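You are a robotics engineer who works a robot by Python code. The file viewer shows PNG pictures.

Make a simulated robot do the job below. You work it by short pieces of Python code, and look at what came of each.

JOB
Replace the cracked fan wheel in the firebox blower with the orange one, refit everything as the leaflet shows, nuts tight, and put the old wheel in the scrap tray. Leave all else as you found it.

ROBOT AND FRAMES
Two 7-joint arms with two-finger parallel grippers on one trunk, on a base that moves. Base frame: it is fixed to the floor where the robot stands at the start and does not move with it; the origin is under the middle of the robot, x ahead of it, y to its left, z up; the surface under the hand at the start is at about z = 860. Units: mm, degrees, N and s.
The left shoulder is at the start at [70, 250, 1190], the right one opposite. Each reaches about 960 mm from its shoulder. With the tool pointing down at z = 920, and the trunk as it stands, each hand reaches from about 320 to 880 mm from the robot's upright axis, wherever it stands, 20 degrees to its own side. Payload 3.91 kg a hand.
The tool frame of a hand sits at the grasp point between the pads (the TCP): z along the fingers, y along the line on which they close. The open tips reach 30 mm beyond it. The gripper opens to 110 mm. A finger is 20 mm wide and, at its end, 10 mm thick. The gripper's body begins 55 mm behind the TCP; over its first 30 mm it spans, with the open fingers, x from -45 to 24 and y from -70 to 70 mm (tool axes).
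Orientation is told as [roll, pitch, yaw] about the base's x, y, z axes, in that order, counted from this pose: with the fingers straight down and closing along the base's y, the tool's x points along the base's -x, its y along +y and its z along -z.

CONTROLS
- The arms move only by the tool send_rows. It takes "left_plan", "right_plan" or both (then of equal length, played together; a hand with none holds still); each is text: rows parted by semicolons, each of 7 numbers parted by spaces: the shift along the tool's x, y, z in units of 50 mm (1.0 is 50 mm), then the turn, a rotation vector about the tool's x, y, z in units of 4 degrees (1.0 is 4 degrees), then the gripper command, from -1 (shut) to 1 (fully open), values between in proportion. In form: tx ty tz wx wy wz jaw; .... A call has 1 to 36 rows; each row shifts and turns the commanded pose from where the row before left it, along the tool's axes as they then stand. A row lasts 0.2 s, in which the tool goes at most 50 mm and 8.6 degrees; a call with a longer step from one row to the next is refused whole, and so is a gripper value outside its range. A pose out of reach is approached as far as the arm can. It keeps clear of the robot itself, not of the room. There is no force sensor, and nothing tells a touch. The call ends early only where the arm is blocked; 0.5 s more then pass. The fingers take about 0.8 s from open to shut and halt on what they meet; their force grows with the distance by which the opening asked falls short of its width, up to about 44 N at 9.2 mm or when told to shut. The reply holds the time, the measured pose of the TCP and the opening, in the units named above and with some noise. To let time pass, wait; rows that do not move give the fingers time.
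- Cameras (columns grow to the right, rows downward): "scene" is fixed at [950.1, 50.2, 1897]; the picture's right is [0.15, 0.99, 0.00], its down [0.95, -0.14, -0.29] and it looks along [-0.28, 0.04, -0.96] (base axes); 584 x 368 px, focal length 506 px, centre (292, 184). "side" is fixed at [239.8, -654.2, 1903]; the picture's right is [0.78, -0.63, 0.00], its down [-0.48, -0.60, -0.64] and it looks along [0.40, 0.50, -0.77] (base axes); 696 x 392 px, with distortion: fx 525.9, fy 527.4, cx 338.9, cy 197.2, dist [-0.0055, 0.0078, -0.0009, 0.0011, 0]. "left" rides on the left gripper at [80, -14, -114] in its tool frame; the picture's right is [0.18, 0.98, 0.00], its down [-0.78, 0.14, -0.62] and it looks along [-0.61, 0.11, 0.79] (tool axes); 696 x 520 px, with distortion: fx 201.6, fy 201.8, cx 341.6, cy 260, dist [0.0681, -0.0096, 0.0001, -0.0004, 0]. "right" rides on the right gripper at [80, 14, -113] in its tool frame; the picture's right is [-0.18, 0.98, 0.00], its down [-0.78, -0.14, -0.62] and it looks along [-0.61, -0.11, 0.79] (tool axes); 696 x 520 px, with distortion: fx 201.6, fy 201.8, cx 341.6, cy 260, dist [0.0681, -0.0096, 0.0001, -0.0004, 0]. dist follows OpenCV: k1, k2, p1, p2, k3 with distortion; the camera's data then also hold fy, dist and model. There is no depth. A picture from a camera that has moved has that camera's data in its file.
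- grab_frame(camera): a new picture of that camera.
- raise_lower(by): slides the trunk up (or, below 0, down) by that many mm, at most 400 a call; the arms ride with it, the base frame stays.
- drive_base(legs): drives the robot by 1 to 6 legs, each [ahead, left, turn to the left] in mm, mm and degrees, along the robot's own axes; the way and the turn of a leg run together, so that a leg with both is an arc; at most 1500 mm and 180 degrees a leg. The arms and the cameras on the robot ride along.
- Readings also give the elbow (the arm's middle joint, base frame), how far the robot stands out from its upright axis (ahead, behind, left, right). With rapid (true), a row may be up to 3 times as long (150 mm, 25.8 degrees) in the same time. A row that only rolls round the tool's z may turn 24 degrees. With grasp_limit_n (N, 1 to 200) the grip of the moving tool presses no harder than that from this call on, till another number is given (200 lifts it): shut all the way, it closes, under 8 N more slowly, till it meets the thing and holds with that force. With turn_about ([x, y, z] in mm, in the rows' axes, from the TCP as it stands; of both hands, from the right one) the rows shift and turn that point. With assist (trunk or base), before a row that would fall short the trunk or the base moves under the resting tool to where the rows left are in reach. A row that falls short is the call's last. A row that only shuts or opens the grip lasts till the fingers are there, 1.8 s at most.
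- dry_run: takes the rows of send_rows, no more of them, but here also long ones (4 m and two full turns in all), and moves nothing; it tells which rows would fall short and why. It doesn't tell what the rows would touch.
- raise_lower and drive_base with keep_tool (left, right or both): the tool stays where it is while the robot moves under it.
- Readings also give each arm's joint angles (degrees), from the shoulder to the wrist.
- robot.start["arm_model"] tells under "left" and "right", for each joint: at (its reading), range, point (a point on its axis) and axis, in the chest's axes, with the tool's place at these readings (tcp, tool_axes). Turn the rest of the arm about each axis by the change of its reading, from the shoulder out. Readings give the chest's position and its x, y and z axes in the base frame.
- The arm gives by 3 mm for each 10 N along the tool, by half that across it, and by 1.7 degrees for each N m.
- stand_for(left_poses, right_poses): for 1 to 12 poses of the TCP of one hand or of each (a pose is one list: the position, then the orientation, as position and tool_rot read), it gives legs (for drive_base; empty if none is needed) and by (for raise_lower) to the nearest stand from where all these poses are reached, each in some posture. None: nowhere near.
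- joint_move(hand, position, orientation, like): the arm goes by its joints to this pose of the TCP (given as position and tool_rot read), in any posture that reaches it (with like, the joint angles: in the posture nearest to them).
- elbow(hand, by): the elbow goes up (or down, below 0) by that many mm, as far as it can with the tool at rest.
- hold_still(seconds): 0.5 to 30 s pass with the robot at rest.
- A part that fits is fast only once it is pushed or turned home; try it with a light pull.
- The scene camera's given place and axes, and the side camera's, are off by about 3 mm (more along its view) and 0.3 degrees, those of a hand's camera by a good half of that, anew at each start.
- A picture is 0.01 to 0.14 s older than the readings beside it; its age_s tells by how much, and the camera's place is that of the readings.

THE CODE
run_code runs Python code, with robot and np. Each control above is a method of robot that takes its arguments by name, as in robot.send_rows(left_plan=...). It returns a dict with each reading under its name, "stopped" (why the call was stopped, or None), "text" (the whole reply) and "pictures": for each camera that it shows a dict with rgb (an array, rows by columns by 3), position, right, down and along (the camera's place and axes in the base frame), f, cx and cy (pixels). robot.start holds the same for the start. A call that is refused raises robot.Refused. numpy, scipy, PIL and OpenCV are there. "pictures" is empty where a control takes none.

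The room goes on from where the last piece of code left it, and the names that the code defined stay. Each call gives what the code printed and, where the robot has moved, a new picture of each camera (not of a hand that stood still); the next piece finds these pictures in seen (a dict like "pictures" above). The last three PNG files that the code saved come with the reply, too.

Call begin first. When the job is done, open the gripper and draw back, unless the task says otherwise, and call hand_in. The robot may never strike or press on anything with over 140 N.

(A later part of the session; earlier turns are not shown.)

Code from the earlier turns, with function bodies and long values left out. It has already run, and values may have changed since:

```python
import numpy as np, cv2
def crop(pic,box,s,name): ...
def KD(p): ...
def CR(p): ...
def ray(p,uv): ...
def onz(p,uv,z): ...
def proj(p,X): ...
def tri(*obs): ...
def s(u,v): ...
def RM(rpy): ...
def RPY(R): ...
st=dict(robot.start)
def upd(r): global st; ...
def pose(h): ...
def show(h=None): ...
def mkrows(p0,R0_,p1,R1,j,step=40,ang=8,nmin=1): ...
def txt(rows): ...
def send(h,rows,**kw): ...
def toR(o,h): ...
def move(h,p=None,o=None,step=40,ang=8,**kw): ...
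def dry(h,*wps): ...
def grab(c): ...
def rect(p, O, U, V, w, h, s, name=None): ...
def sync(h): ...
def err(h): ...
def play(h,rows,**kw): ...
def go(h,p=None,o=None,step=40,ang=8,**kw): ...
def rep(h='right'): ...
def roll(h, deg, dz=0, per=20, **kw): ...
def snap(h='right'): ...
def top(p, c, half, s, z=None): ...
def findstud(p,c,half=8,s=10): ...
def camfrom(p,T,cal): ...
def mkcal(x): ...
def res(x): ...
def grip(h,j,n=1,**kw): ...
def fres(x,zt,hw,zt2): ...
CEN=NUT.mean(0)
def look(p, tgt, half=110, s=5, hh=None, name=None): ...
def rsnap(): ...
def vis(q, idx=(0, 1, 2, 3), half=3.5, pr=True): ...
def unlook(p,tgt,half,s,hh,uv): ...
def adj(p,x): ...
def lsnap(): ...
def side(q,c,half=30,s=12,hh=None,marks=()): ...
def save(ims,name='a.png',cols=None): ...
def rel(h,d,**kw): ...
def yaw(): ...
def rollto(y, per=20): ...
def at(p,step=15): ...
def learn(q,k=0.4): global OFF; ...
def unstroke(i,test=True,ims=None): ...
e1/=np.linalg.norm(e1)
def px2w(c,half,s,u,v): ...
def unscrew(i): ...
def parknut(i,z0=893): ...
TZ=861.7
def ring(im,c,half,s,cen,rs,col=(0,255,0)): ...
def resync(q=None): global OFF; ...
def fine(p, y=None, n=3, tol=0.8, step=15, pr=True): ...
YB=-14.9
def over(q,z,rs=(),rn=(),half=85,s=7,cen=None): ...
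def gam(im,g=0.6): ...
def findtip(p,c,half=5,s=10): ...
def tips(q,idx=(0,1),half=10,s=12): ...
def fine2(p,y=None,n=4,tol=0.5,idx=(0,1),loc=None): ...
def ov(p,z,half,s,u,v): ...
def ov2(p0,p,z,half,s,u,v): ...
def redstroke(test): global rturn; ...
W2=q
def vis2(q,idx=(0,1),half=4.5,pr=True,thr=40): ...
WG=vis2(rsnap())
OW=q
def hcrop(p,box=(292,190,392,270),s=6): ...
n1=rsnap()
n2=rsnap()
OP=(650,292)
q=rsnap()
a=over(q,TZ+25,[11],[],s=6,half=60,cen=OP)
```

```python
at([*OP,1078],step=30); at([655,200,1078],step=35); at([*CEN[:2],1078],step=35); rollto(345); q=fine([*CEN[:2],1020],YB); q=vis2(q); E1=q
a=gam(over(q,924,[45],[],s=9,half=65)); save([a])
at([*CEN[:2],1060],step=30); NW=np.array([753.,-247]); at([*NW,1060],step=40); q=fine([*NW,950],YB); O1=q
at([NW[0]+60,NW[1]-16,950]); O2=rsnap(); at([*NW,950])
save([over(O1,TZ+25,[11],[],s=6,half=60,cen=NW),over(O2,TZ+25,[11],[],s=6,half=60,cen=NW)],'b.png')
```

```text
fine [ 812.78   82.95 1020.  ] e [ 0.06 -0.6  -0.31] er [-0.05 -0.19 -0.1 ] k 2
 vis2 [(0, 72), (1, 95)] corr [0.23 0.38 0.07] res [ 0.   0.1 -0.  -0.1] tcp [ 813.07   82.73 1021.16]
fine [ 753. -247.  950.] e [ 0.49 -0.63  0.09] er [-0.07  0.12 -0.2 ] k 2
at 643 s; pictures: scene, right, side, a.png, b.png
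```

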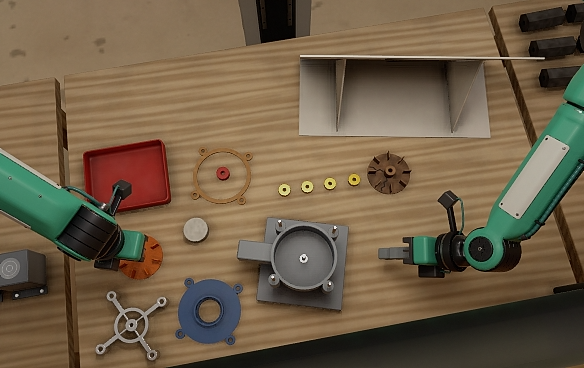

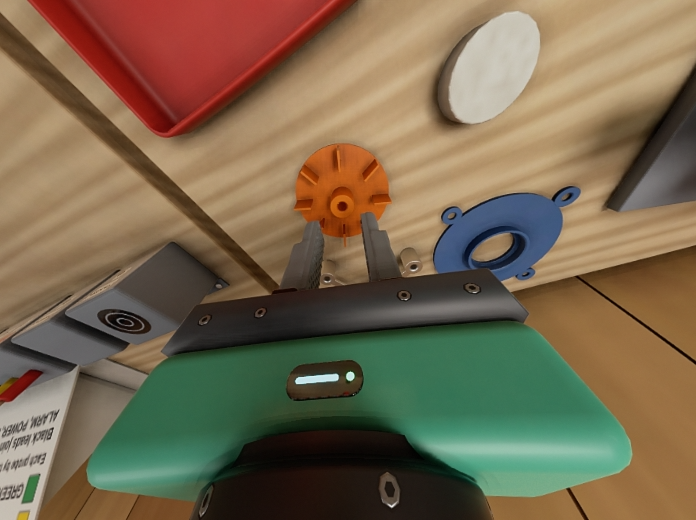

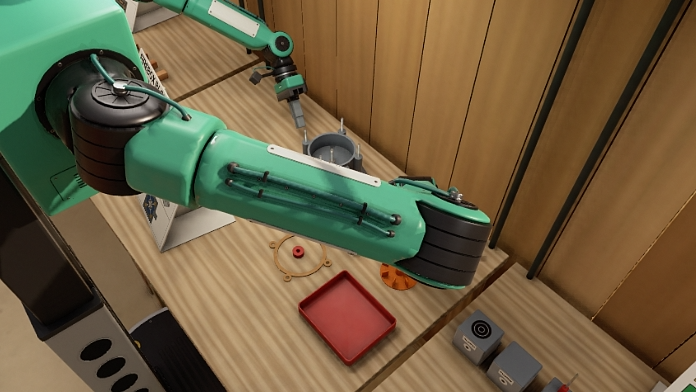

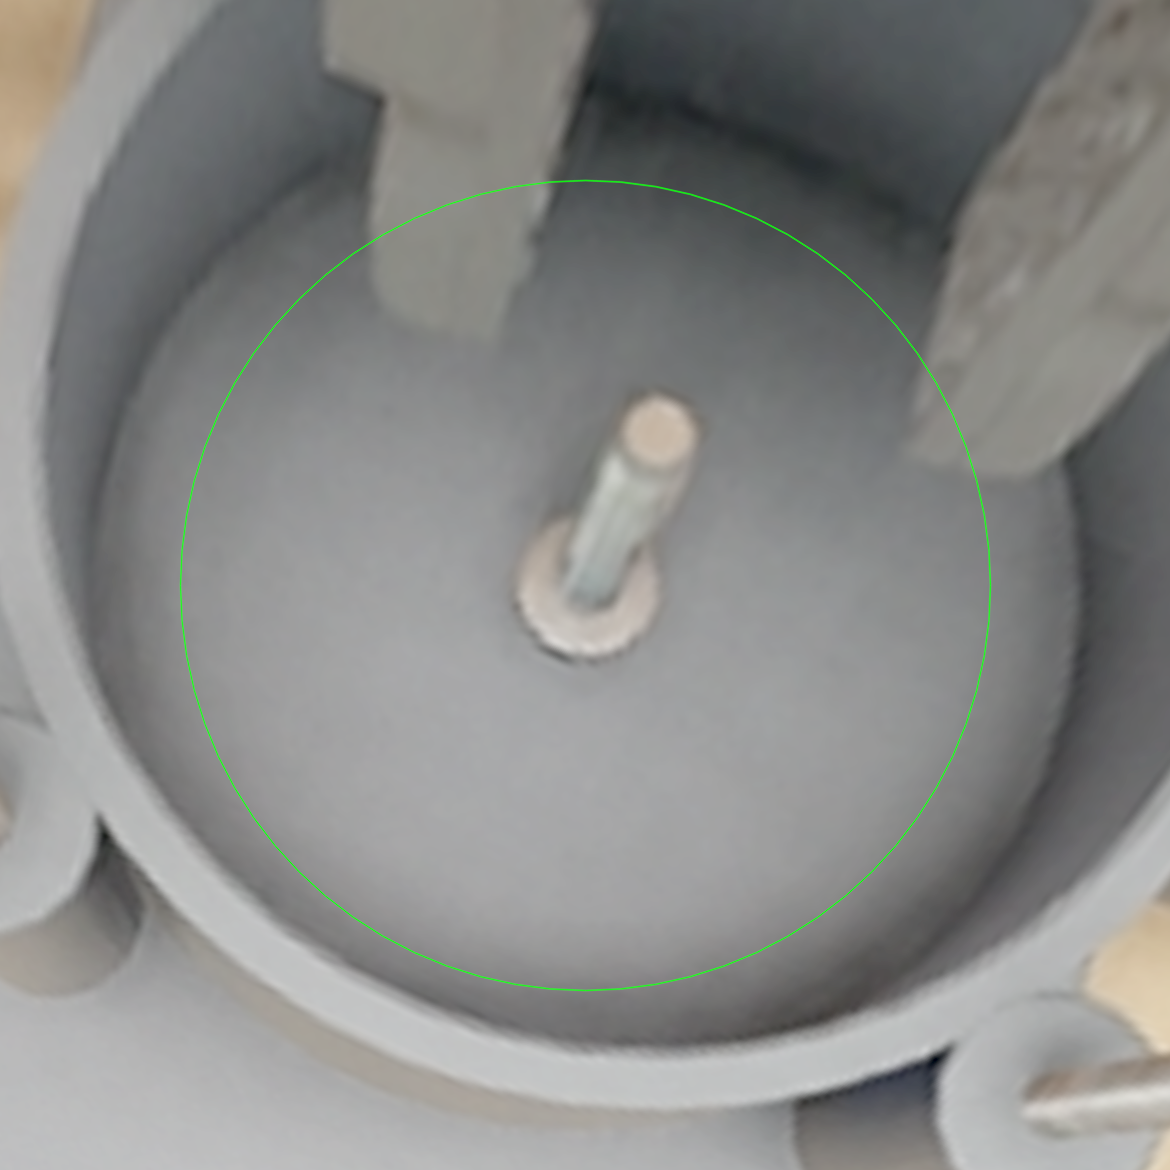

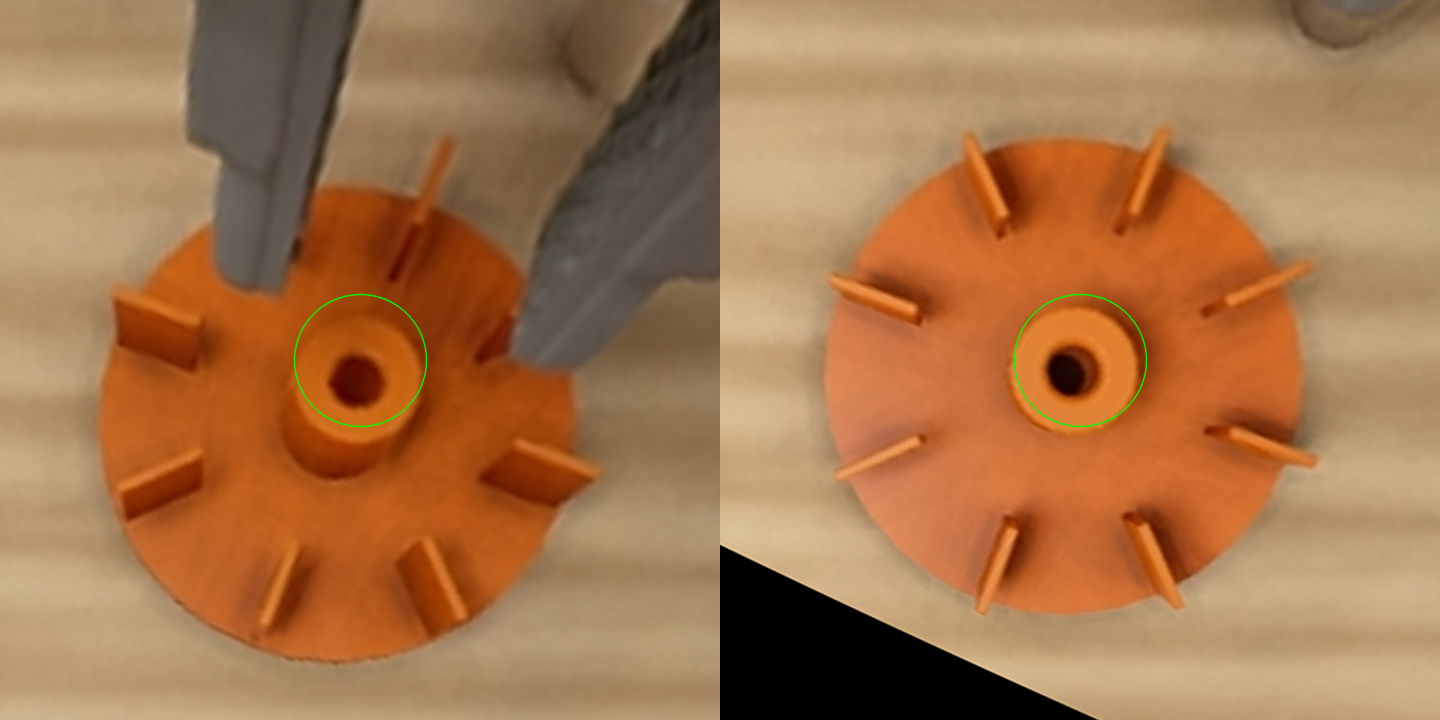

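```python
TZ=860.3
def circfit(q,c,radii,half=4,s=8,signed=None,arc=None):
    # centre of concentric circles in the level plane z=c[2]; radii may flex a little
    R=max(radii)+half+3; im=top(q,c,R,s).astype('f4'); im=cv2.GaussianBlur(im,(0,0),s*0.35)
    th=np.linspace(0,2*np.pi,72,endpoint=False) if arc is None else np.radians(np.linspace(arc[0],arc[1],60))
    def score(dx,dy,r):
        v=[]
        for rr in (r-0.6,r+0.6):
            u=(R-(dy+rr*np.sin(th)))*s; w=(R-(dx+rr*np.cos(th)))*s
            v.append(cv2.remap(im,u[None].astype('f4'),w[None].astype('f4'),cv2.INTER_LINEAR)[0])
        return np.mean(np.sqrt(np.linalg.norm(v[1]-v[0],axis=1)))
    best=(-1,)
    for stp,rng in ((0.5,half),(0.1,0.5)):
        cx,cy=(0,0) if best[0]<0 else best[1:3]
        for dx in np.arange(-rng,rng+1e-6,stp)+cx:
            for dy in np.arange(-rng,rng+1e-6,stp)+cy:
                sc=0;rs=[]
                for r in radii:
                    ss=[(score(dx,dy,r+d),r+d) for d in ((-0.4,0,0.4) if stp>0.2 else (-0.6,-0.3,0,0.3,0.6))]; m=max(ss); sc+=m[0]; rs.append(m[1])
                if sc>best[0]: best=(sc,dx,dy,rs)
    return np.array([c[0]+best[1],c[1]+best[2],c[2]]),best[3],best[0]
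def mark(q,X,rs,half=22,s=14,g=0.7): return ring(gam(top(q,X,half,s),g),X,half,s,X,rs)
X1,r1,_=circfit(O1,[750.5,-246,885.8],[4.8,11]); X2,r2,_=circfit(O2,[751,-246,885.8],[4.8,11]); print(X1,r1,X2,r2)
NW=(X1[:2]+X2[:2])/2
q=fine([*NW,922],YB); X,r,_=circfit(q,[*NW,885.8],[4.8,11]); print(X-q['tcp'],r); ims=[mark(q,X,r)]
d=X-q['tcp']; rel('right',[d[0],d[1],900-q['tcp'][2]],step=8); q=rsnap(); X,r,_=circfit(q,[*NW,885.8],[4.8,11]); print(X-q['tcp'],r,q['tcp']); ims.append(mark(q,X,r)); save(ims)
```

```text
[ 749.8 -246.7  885.8] [4.5, 10.4] [ 751.3 -246.   885.8] [4.5, 10.4]
fine [ 750.55 -246.35  922.  ] e [-0.43  0.19 -0.51] er [-0.07  0.12 -0.1 ] k 1
[ -0.67   0.01 -35.69] [4.5, 10.7]
[ -1.27   0.91 -14.74] [4.5, 10.7] [ 750.32 -247.26  900.54]
at 646 s; pictures: scene, right, side, a.png
```

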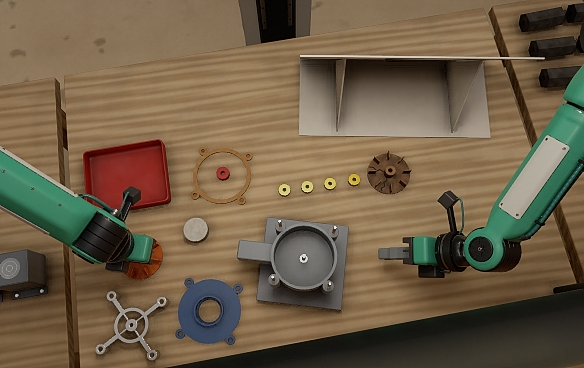

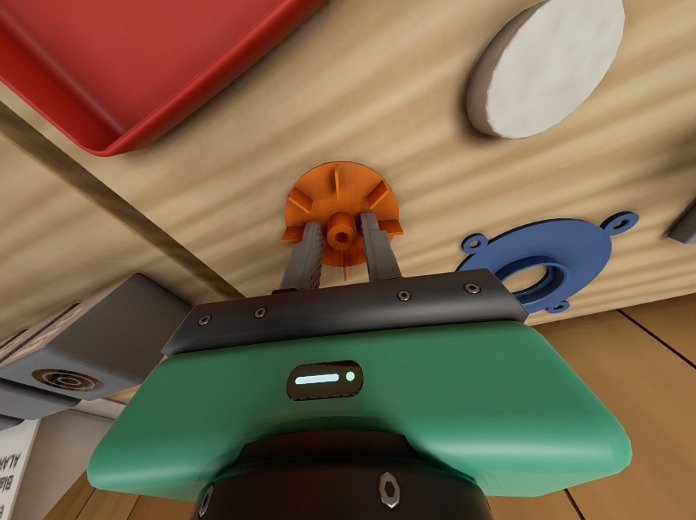

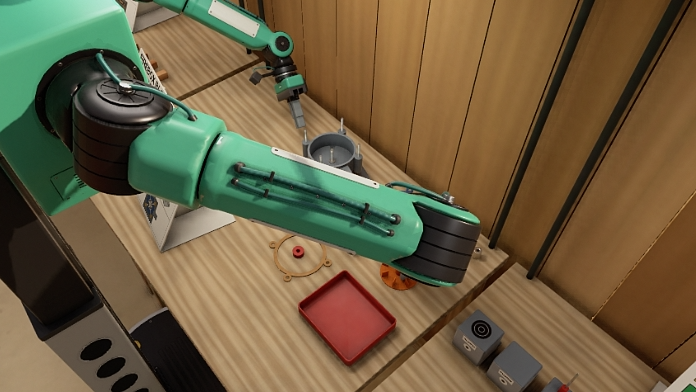

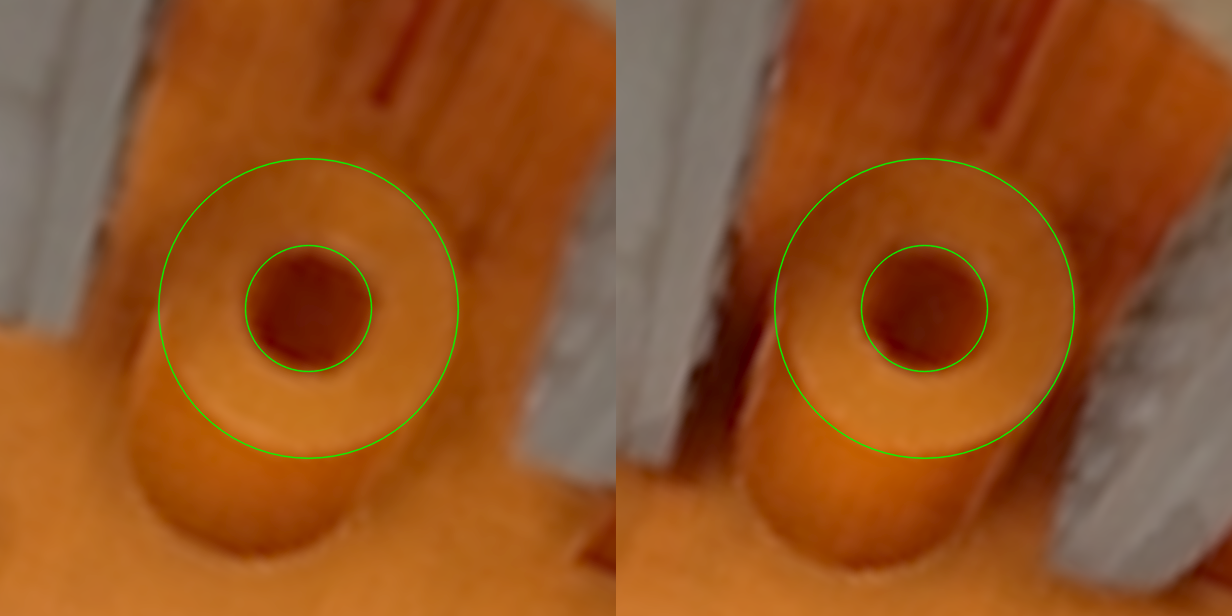

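```python
rel('right',[-1.1,0.7,0]); grip('right',-1); q=rsnap(); rep(); X,r,_=circfit(q,[*NW,885.8],[4.8,11]); print('in hand',q['R'].T@(X-q['tcp']),r)
NG=q
rel('right',[0,0,20],step=8); at([*NW,1075],step=35); at([*CEN[:2],1075],step=35); q=fine([*CEN[:2],1040],YB); q=fine2([*CEN[:2],1014],YB)
l=lsnap(); save([gam(side(l,[*CEN[:2],975],60,11,32),0.8)]); 
X,r,_=circfit(q,[*CEN[:2],q['tcp'][2]-14.5],[4.8,11]); print('in hand',q['R'].T@(X-q['tcp']),r,X-CEN); save([hcrop(NG),hcrop(q)],'b.png')
```

```text
right cmd [ 748.78 -245.64  900.51] [  0.    0.  -14.9] err [1.12 0.44 1.79] [ 0.03  0.1  -0.1 ] w 20.7 q [68.8, 50.2, -119.8, 89.5, -108.5, 44.9, -114.2] t 646.5
in hand [-0.8   0.23 15.63] [5.1, 10.7]
fine [ 812.78   82.95 1040.  ] e [-1.21 -0.6  -0.36] er [ 0.17 -0.15  0.5 ] k 2
fine2 [ 812.78   82.95 1014.  ] e [0.08 0.31 0.17] er [-0.07  0.12 -0.1 ] k 2
in hand [ 0.15 -0.03 14.5 ] [4.8, 10.4] [-0.1   0.3  -8.55]
at 656 s; pictures: scene, right, side, a.png, b.png
```

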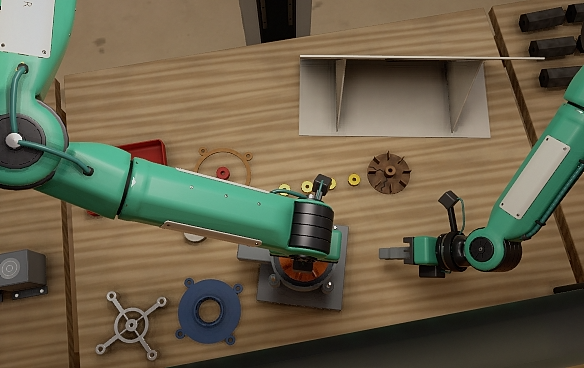

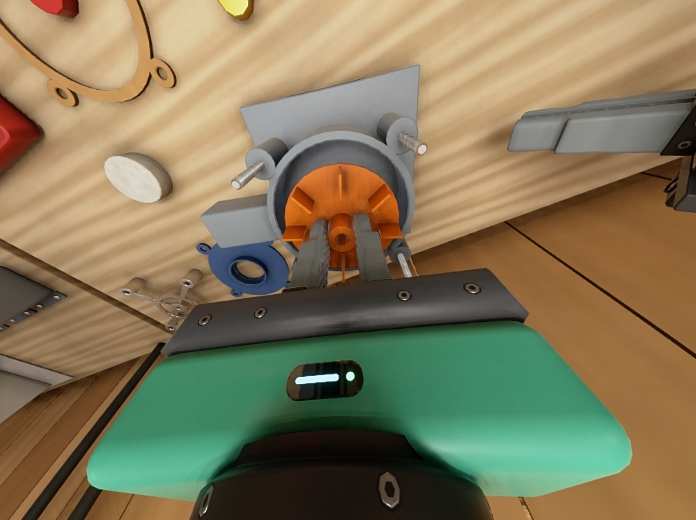

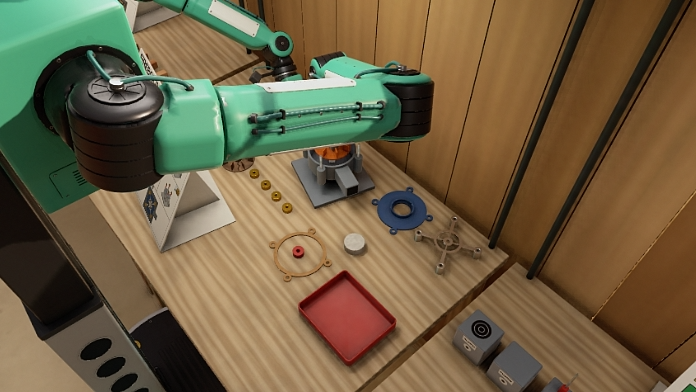

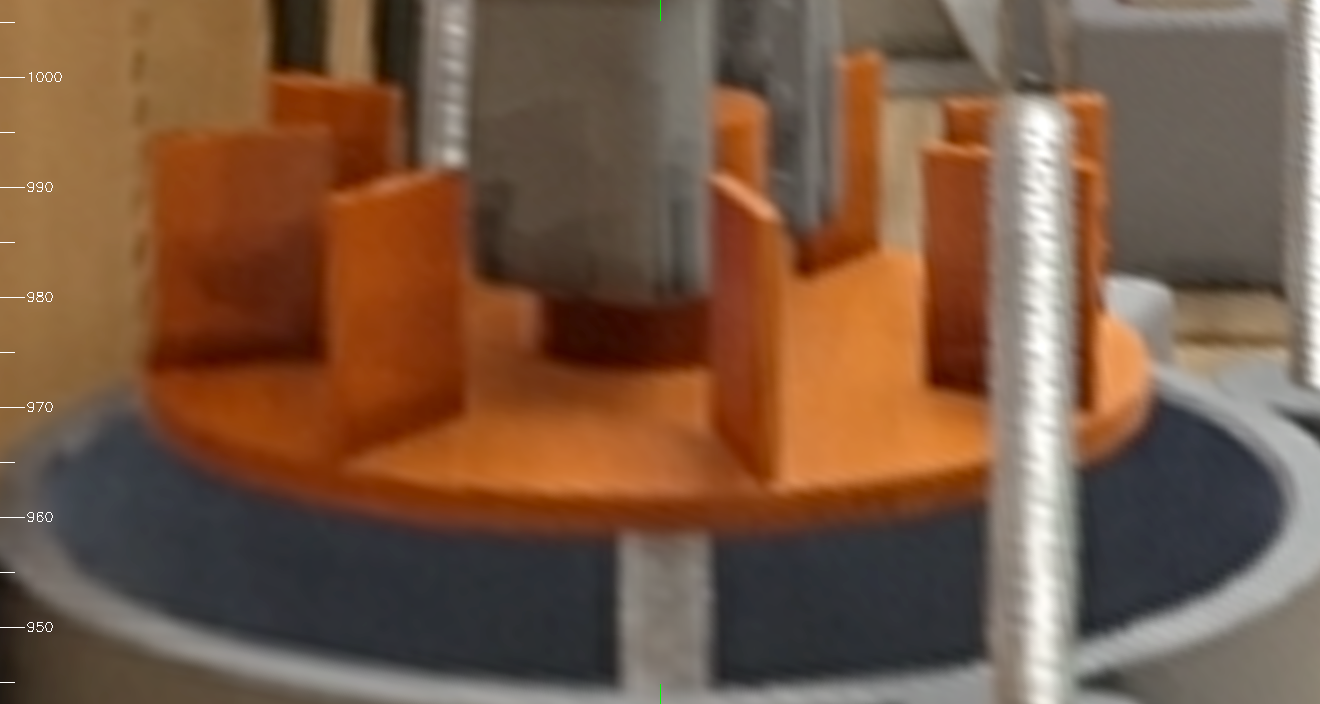

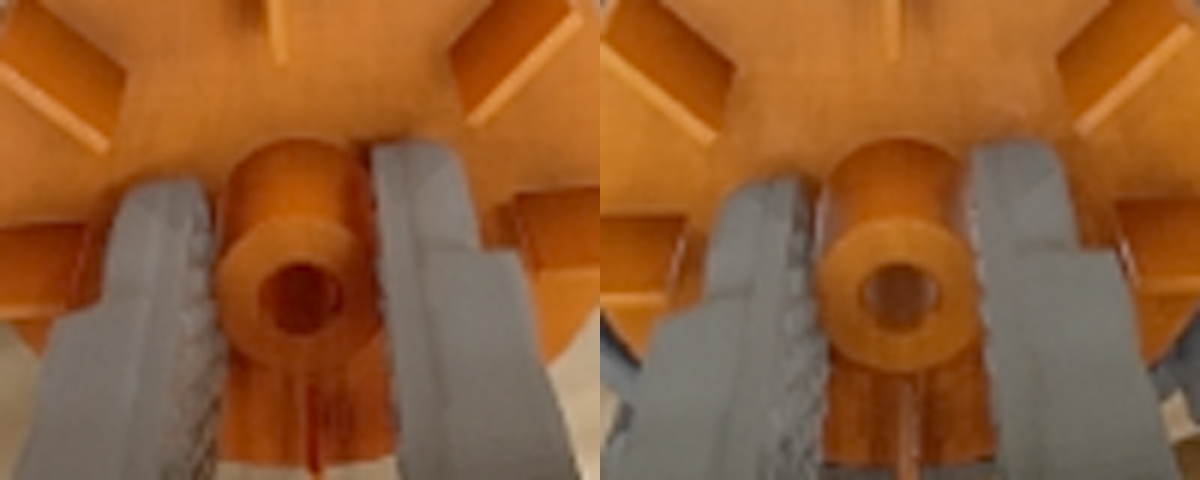

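```python
WT=CEN[:2]-1.3*e1[:2]
q=fine2([*WT,1009],YB,tol=0.35,n=5)
l=lsnap(); im=gam(side(l,[*CEN[:2],970],60,11,22),0.8); save([im])
X,r,_=circfit(q,[*CEN[:2],q['tcp'][2]-16.7],[4.8,11]); print('hub-CEN',X-CEN,r)
X,r,_=circfit(q,[*CEN[:2],q['tcp'][2]-38.7],[45],arc=(100,240)); print('disc-CEN',X-CEN,r); save([mark(q,X,r,half=60,s=8)],'b.png')
```

```text
fine2 [ 811.52   83.29 1009.  ] e [-0.13 -0.26 -0.05] er [-0.1   0.03  0.  ] k 4
hub-CEN [ -0.2   -0.6  -15.97] [4.8, 10.7]
disc-CEN [  0.4   -0.6  -37.97] [45.3]
at 658 s; pictures: scene, right, side, a.png, b.png
```

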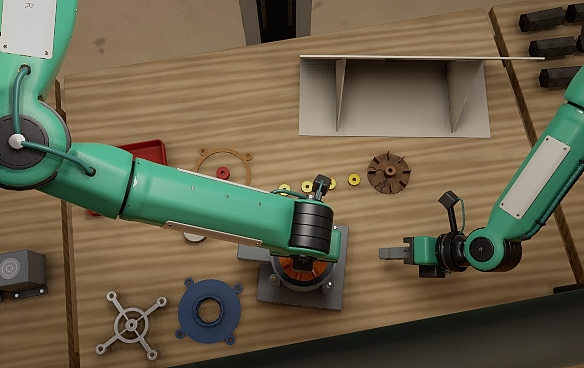

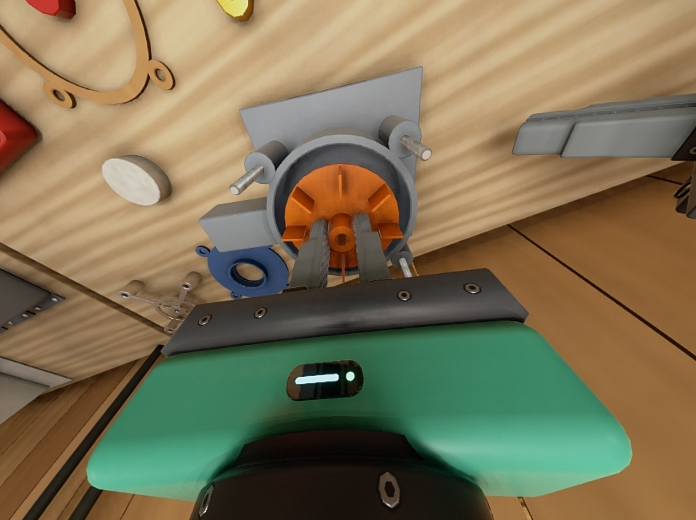

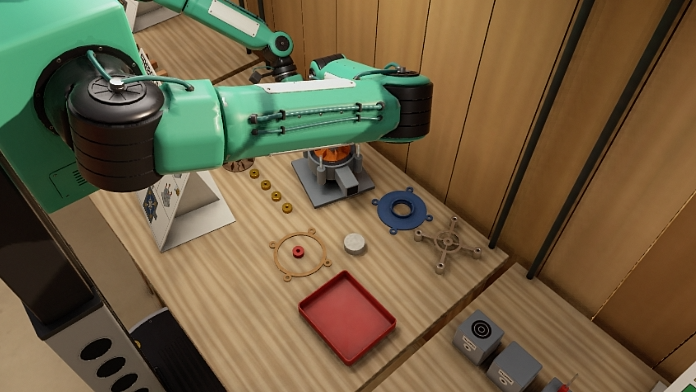

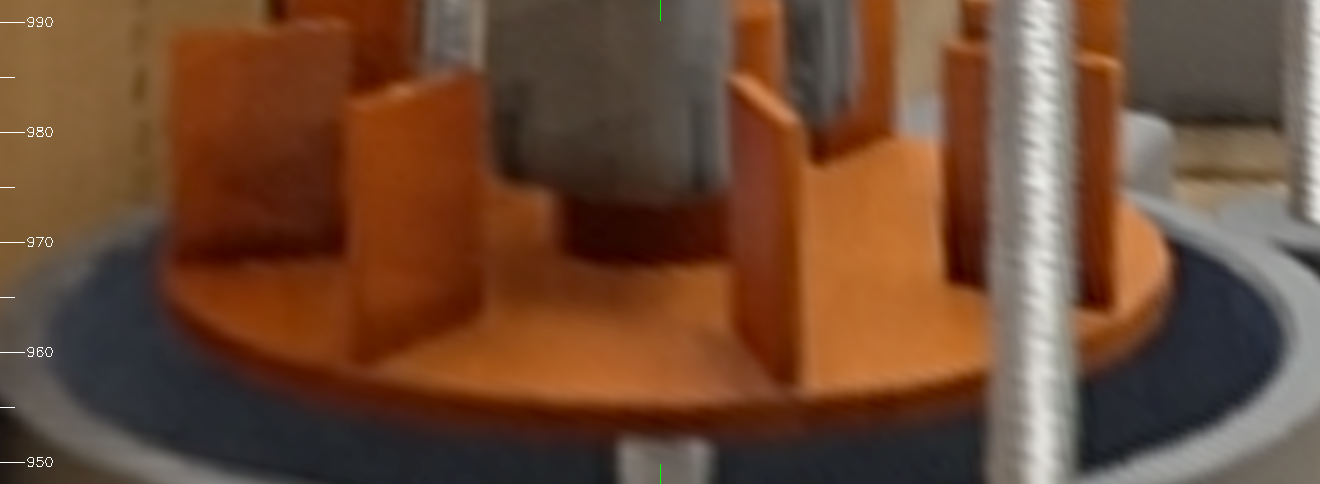

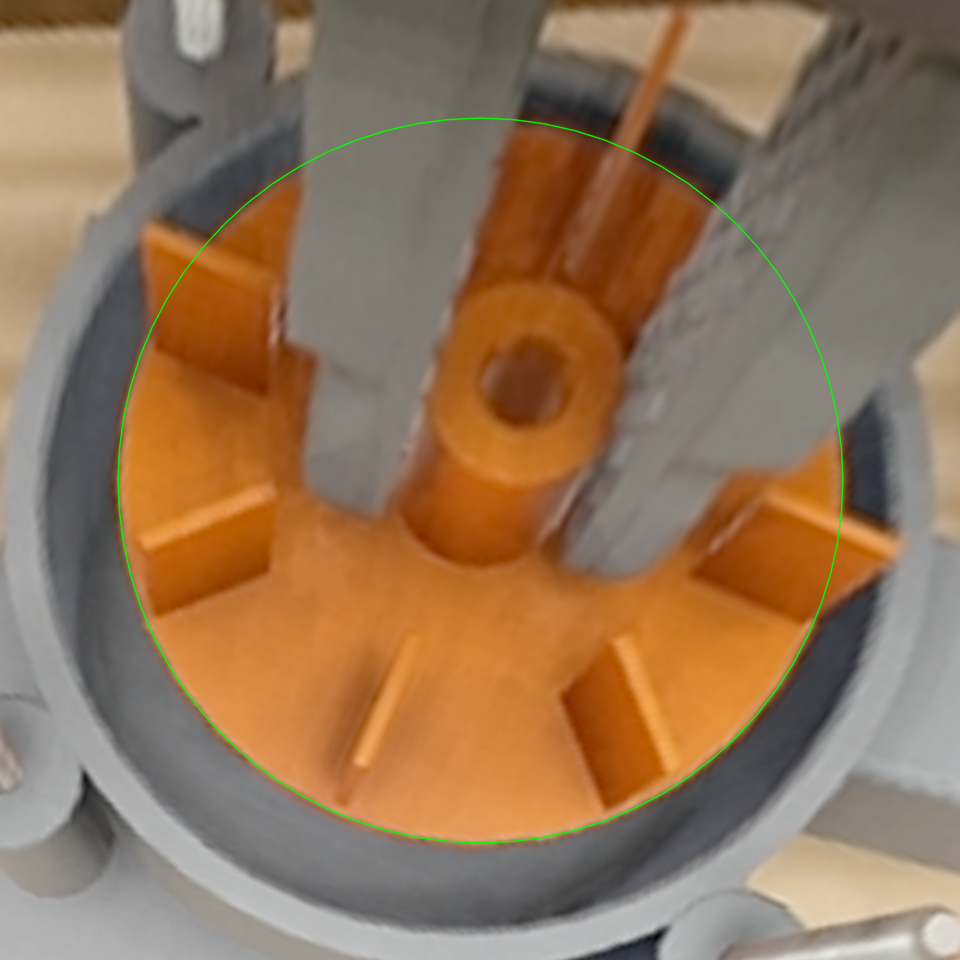

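```python
def descend(z1,stepz=4,idx=(0,1),lag=2.0,xy=None,pr=True):
    q=vis2(rsnap(),idx,pr=False); z=q['tcp'][2]
    while z>z1+0.01:
        dz=min(stepz,z-z1); d=np.zeros(2)
        if xy is not None:
            d=np.clip(0.5*(np.array(xy)-q['tcp'][:2]),-0.4,0.4)
        rel('right',[d[0],d[1],-dz],step=1.5); z-=dz
        q=vis2(rsnap(),idx,pr=False)
        if pr: print('aim %.1f'%z,q['tcp'],RPY(q['R']),st['right_gripper_width'])
        if q['tcp'][2]-z>lag: print('LAG'); return q,False
    return q,True
q,ok=descend(985,xy=WT+[0,0.1]); a=hcrop(q)
if ok: q,ok=descend(966.5,xy=WT+[0,0.1])
save([a,hcrop(q)],'b.png'); save([gam(side(lsnap(),[*CEN[:2],965],60,11,22),0.8)])
```

```text
aim 1005.0 [ 812.21   83.79 1005.39] [  0.    0.  -14.9] 20.7
aim 1001.0 [ 811.07   83.65 1001.64] [ -0.1   0.  -14.9] 20.7
aim 997.0 [811.35  84.1  996.47] [ -0.1   0.1 -14.9] 20.7
aim 993.0 [811.89  83.46 993.3 ] [ -0.1   0.1 -14.9] 20.7
aim 989.0 [811.75  83.25 989.15] [ -0.1   0.1 -14.9] 20.7
aim 985.0 [811.03  83.02 985.11] [ -0.1   0.  -15. ] 20.7
aim 981.1 [811.32  82.79 981.82] [ -0.    0.1 -14.9] 20.7
aim 977.1 [811.47  82.83 977.35] [ -0.1   0.1 -14.9] 20.7
aim 973.1 [811.16  83.95 974.78] [ -0.1   0.1 -14.9] 20.7
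aim 969.1 [811.69  82.84 970.54] [ -0.    0.1 -14.9] 20.7
aim 966.5 [811.78  82.78 967.34] [ -0.    0.1 -14.9] 20.4
at 668 s; pictures: scene, right, side, b.png, a.png
```

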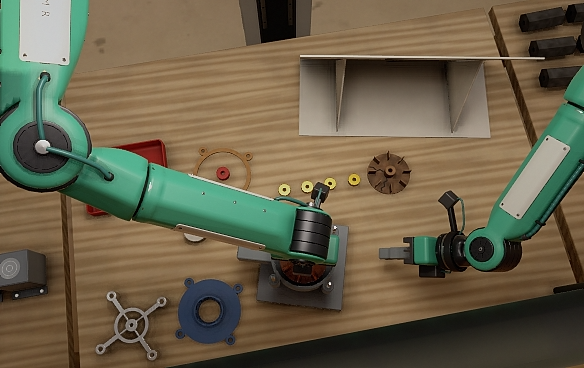

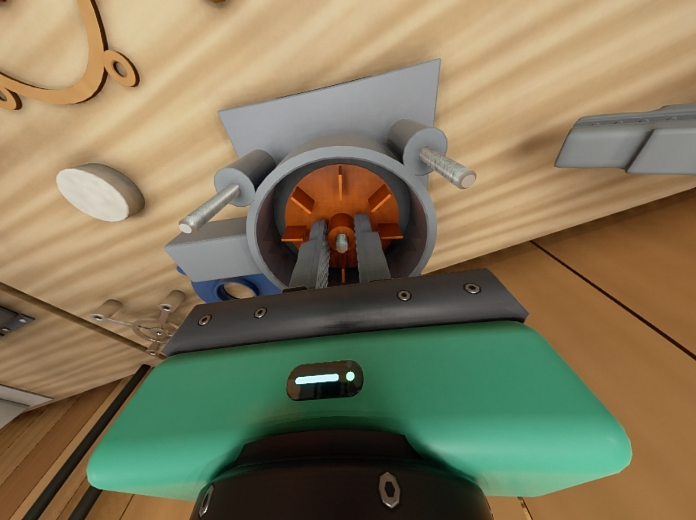

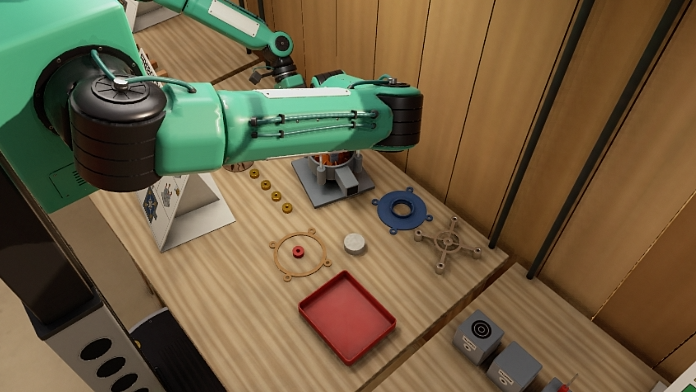

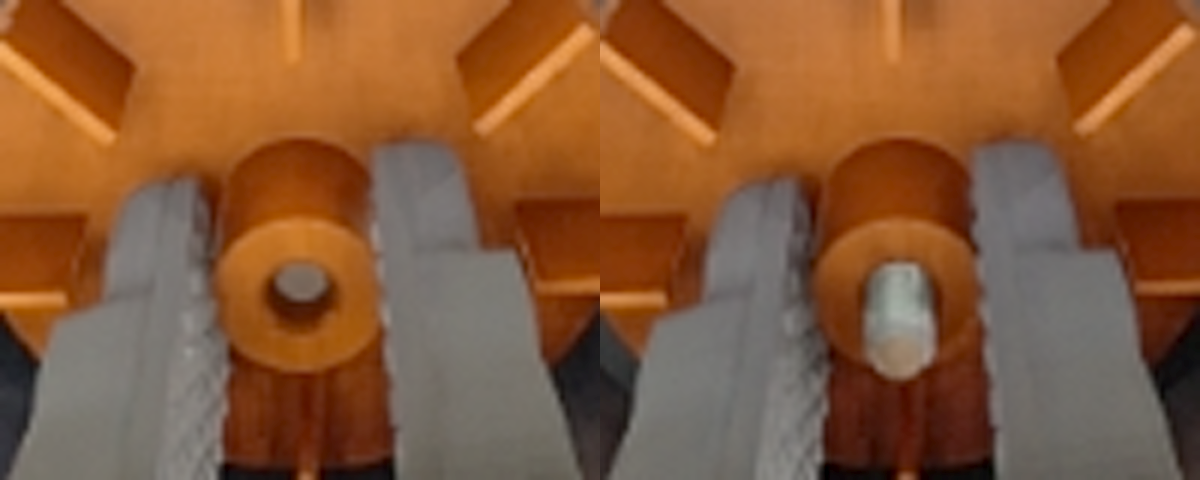

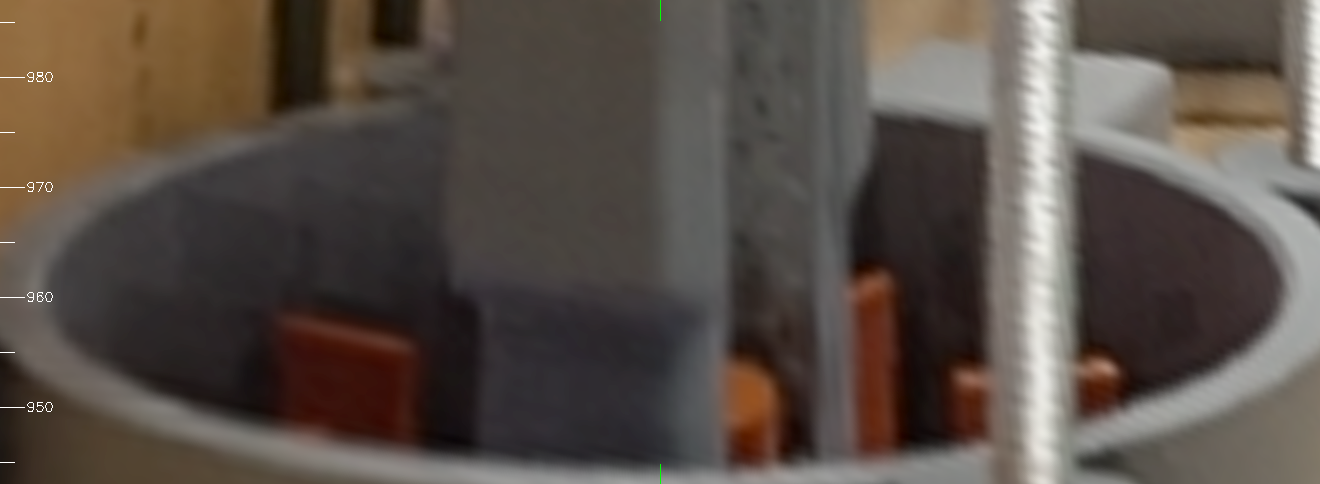

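```python
for k in range(3):
    rel('right',[0,0,-1.5],step=1.5); q=vis2(rsnap(),pr=False); print(q['tcp'],st['right_gripper_width'])
rel('right',[0,0,2.0]); grip('right',-0.47); rel('right',[0,0,25],step=6); q=fine([*CEN[:2],1020],YB); q=vis2(q)
save([gam(side(lsnap(),[*CEN[:2],960],40,14,20))],'c.png')
save([gam(over(W2,949.5,[11],[],s=14,half=25)),gam(over(q,949.5,[11],[],s=14,half=25))],'b.png')
```

```text
[811.88  83.1  966.22] 20.4
[811.8   83.18 966.08] 20.4
[811.8   83.18 966.08] 20.4
fine [ 812.78   82.95 1020.  ] e [-0.34  0.57 -0.85] er [-0.15 -0.17 -0.  ] k 2
 vis2 [(0, 70), (1, 87)] corr [-0.42 -0.16  0.64] res [-0.   0.2  0.  -0.1] tcp [ 812.02   83.37 1021.19]
at 674 s; pictures: scene, right, side, c.png, b.png
```

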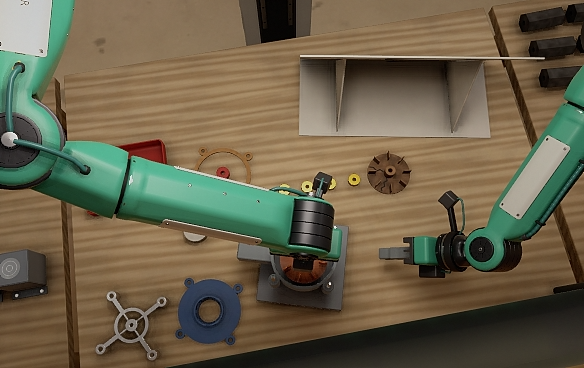

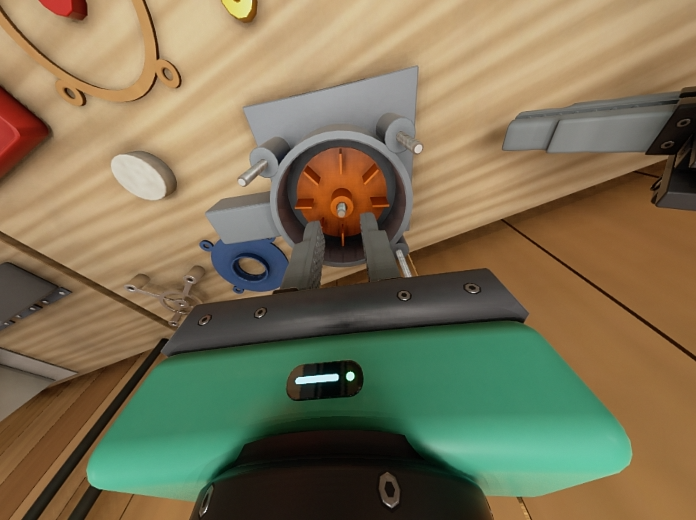

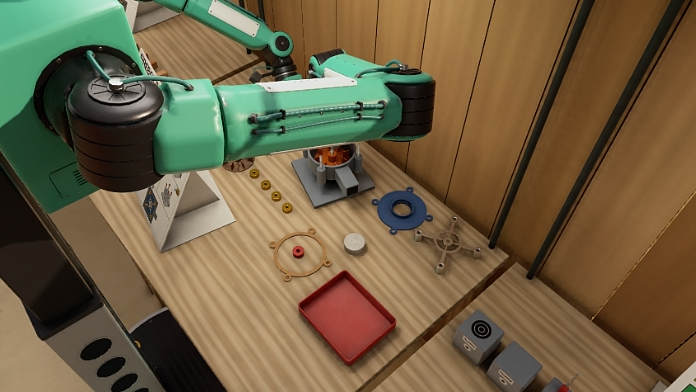

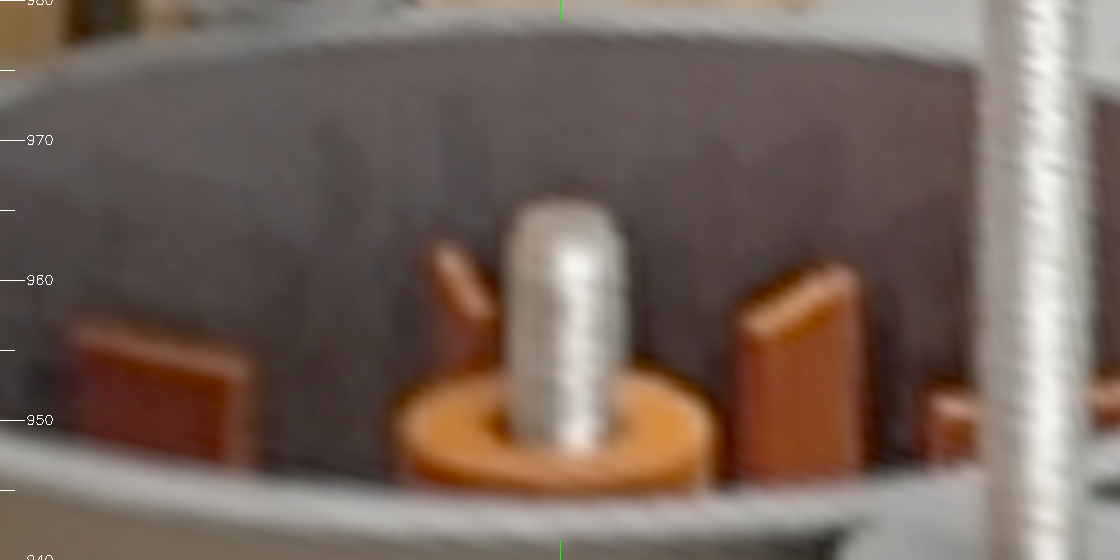

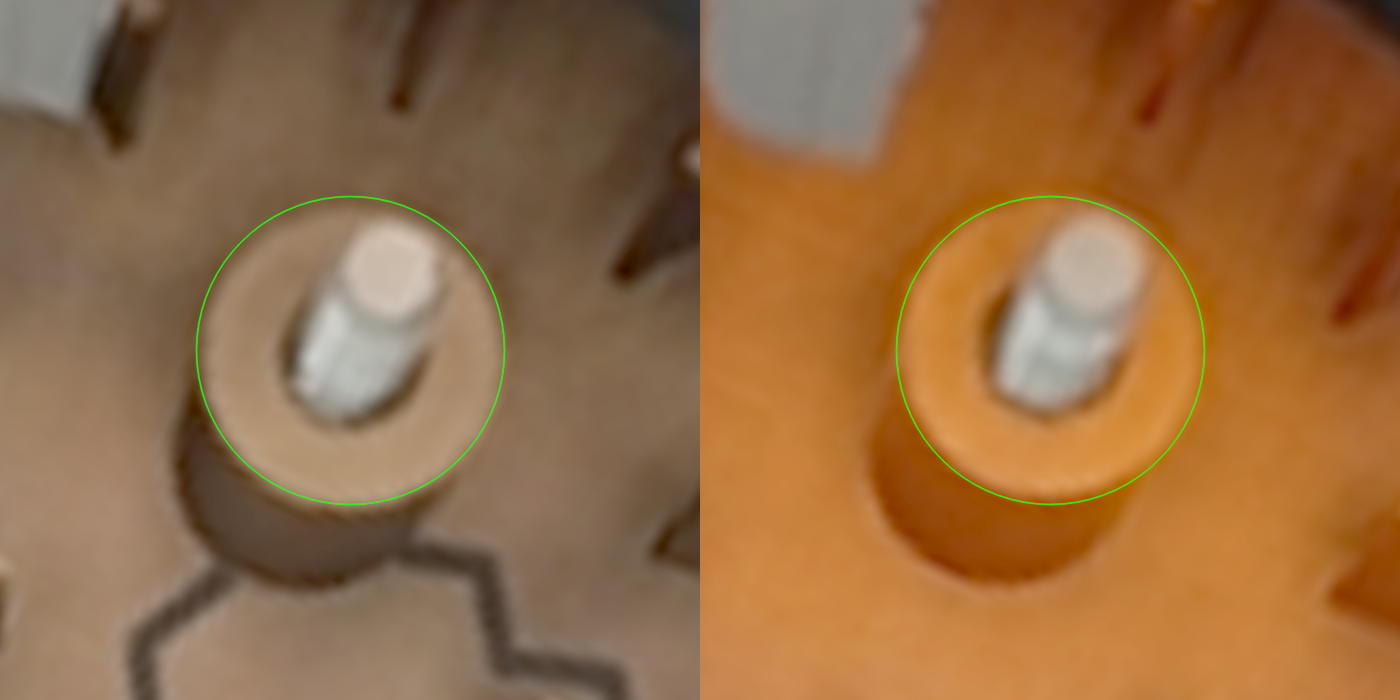

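```python
def pick_round(xy,ztop,radii,zg,y,jopen,hover=25,limit=200):
    grip('right',jopen); xy=np.array(xy,float)
    at([*xy,zg+hover+25],step=35); q=fine([*xy,zg+hover],y); X,r,_=circfit(q,[*xy,ztop],radii); d=X-q['tcp']; print(' seen',X,r); ims=[mark(q,X,r,half=max(radii)+8,s=300/(max(radii)+8))]
    rel('right',[d[0],d[1],zg-q['tcp'][2]],step=8); q=rsnap(); X,r,_=circfit(q,X,radii); d=X-q['tcp']; print(' offset',d,q['tcp'])
    if np.abs(d[:2]).max()>0.7 or abs(q['tcp'][2]-zg)>1: rel('right',[0.8*d[0],0.8*d[1],0.7*(zg-q['tcp'][2])])
    grip('right',-1,grasp_limit_n=limit); q=rsnap(); X,r,_=circfit(q,X,radii); print(' in hand',q['R'].T@(X-q['tcp']),r,'w',st['right_gripper_width'],q['tcp']); ims.append(mark(q,X,r,half=max(radii)+8,s=300/(max(radii)+8)))
    return q,ims
at([*CEN[:2],1060],step=30); at([597,-57,1060],step=40)
q,ims=pick_round((597,-57),TZ+13,[4.8,13.4],893.3,YB,-0.25); save(ims,'b.png')
rel('right',[0,0,20],step=8); at([597,-57,1060],step=35); at([*CEN[:2],1060],step=35); fine([*CEN[:2],1025],YB); q=fine2([*CEN[:2],1003],YB,tol=0.4)
save([gam(side(lsnap(),[*CEN[:2],970],30,18,22),0.8)])
```

```text
fine [597.  -57.  918.3] e [ 0.44 -0.39 -0.99] er [-0.32 -0.02 -0.  ] k 2
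 seen [597.7 -58.4 873.3] [4.8, 13.4]
 offset [  0.43  -0.15 -20.84] [597.37 -57.75 894.14]
 in hand [-0.24  0.07 20.96] [4.8, 13.1] w 26.8 [597.54 -57.89 894.26]
fine [ 812.78   82.95 1025.  ] e [ 0.49 -0.94  1.38] er [ 0.19 -0.05 -0.  ] k 2
fine2 [ 812.78   82.95 1003.  ] e [ 1.09 -0.43 -0.15] er [-0.46  0.23  0.  ] k 3
at 691 s; pictures: scene, right, side, b.png, a.png
```

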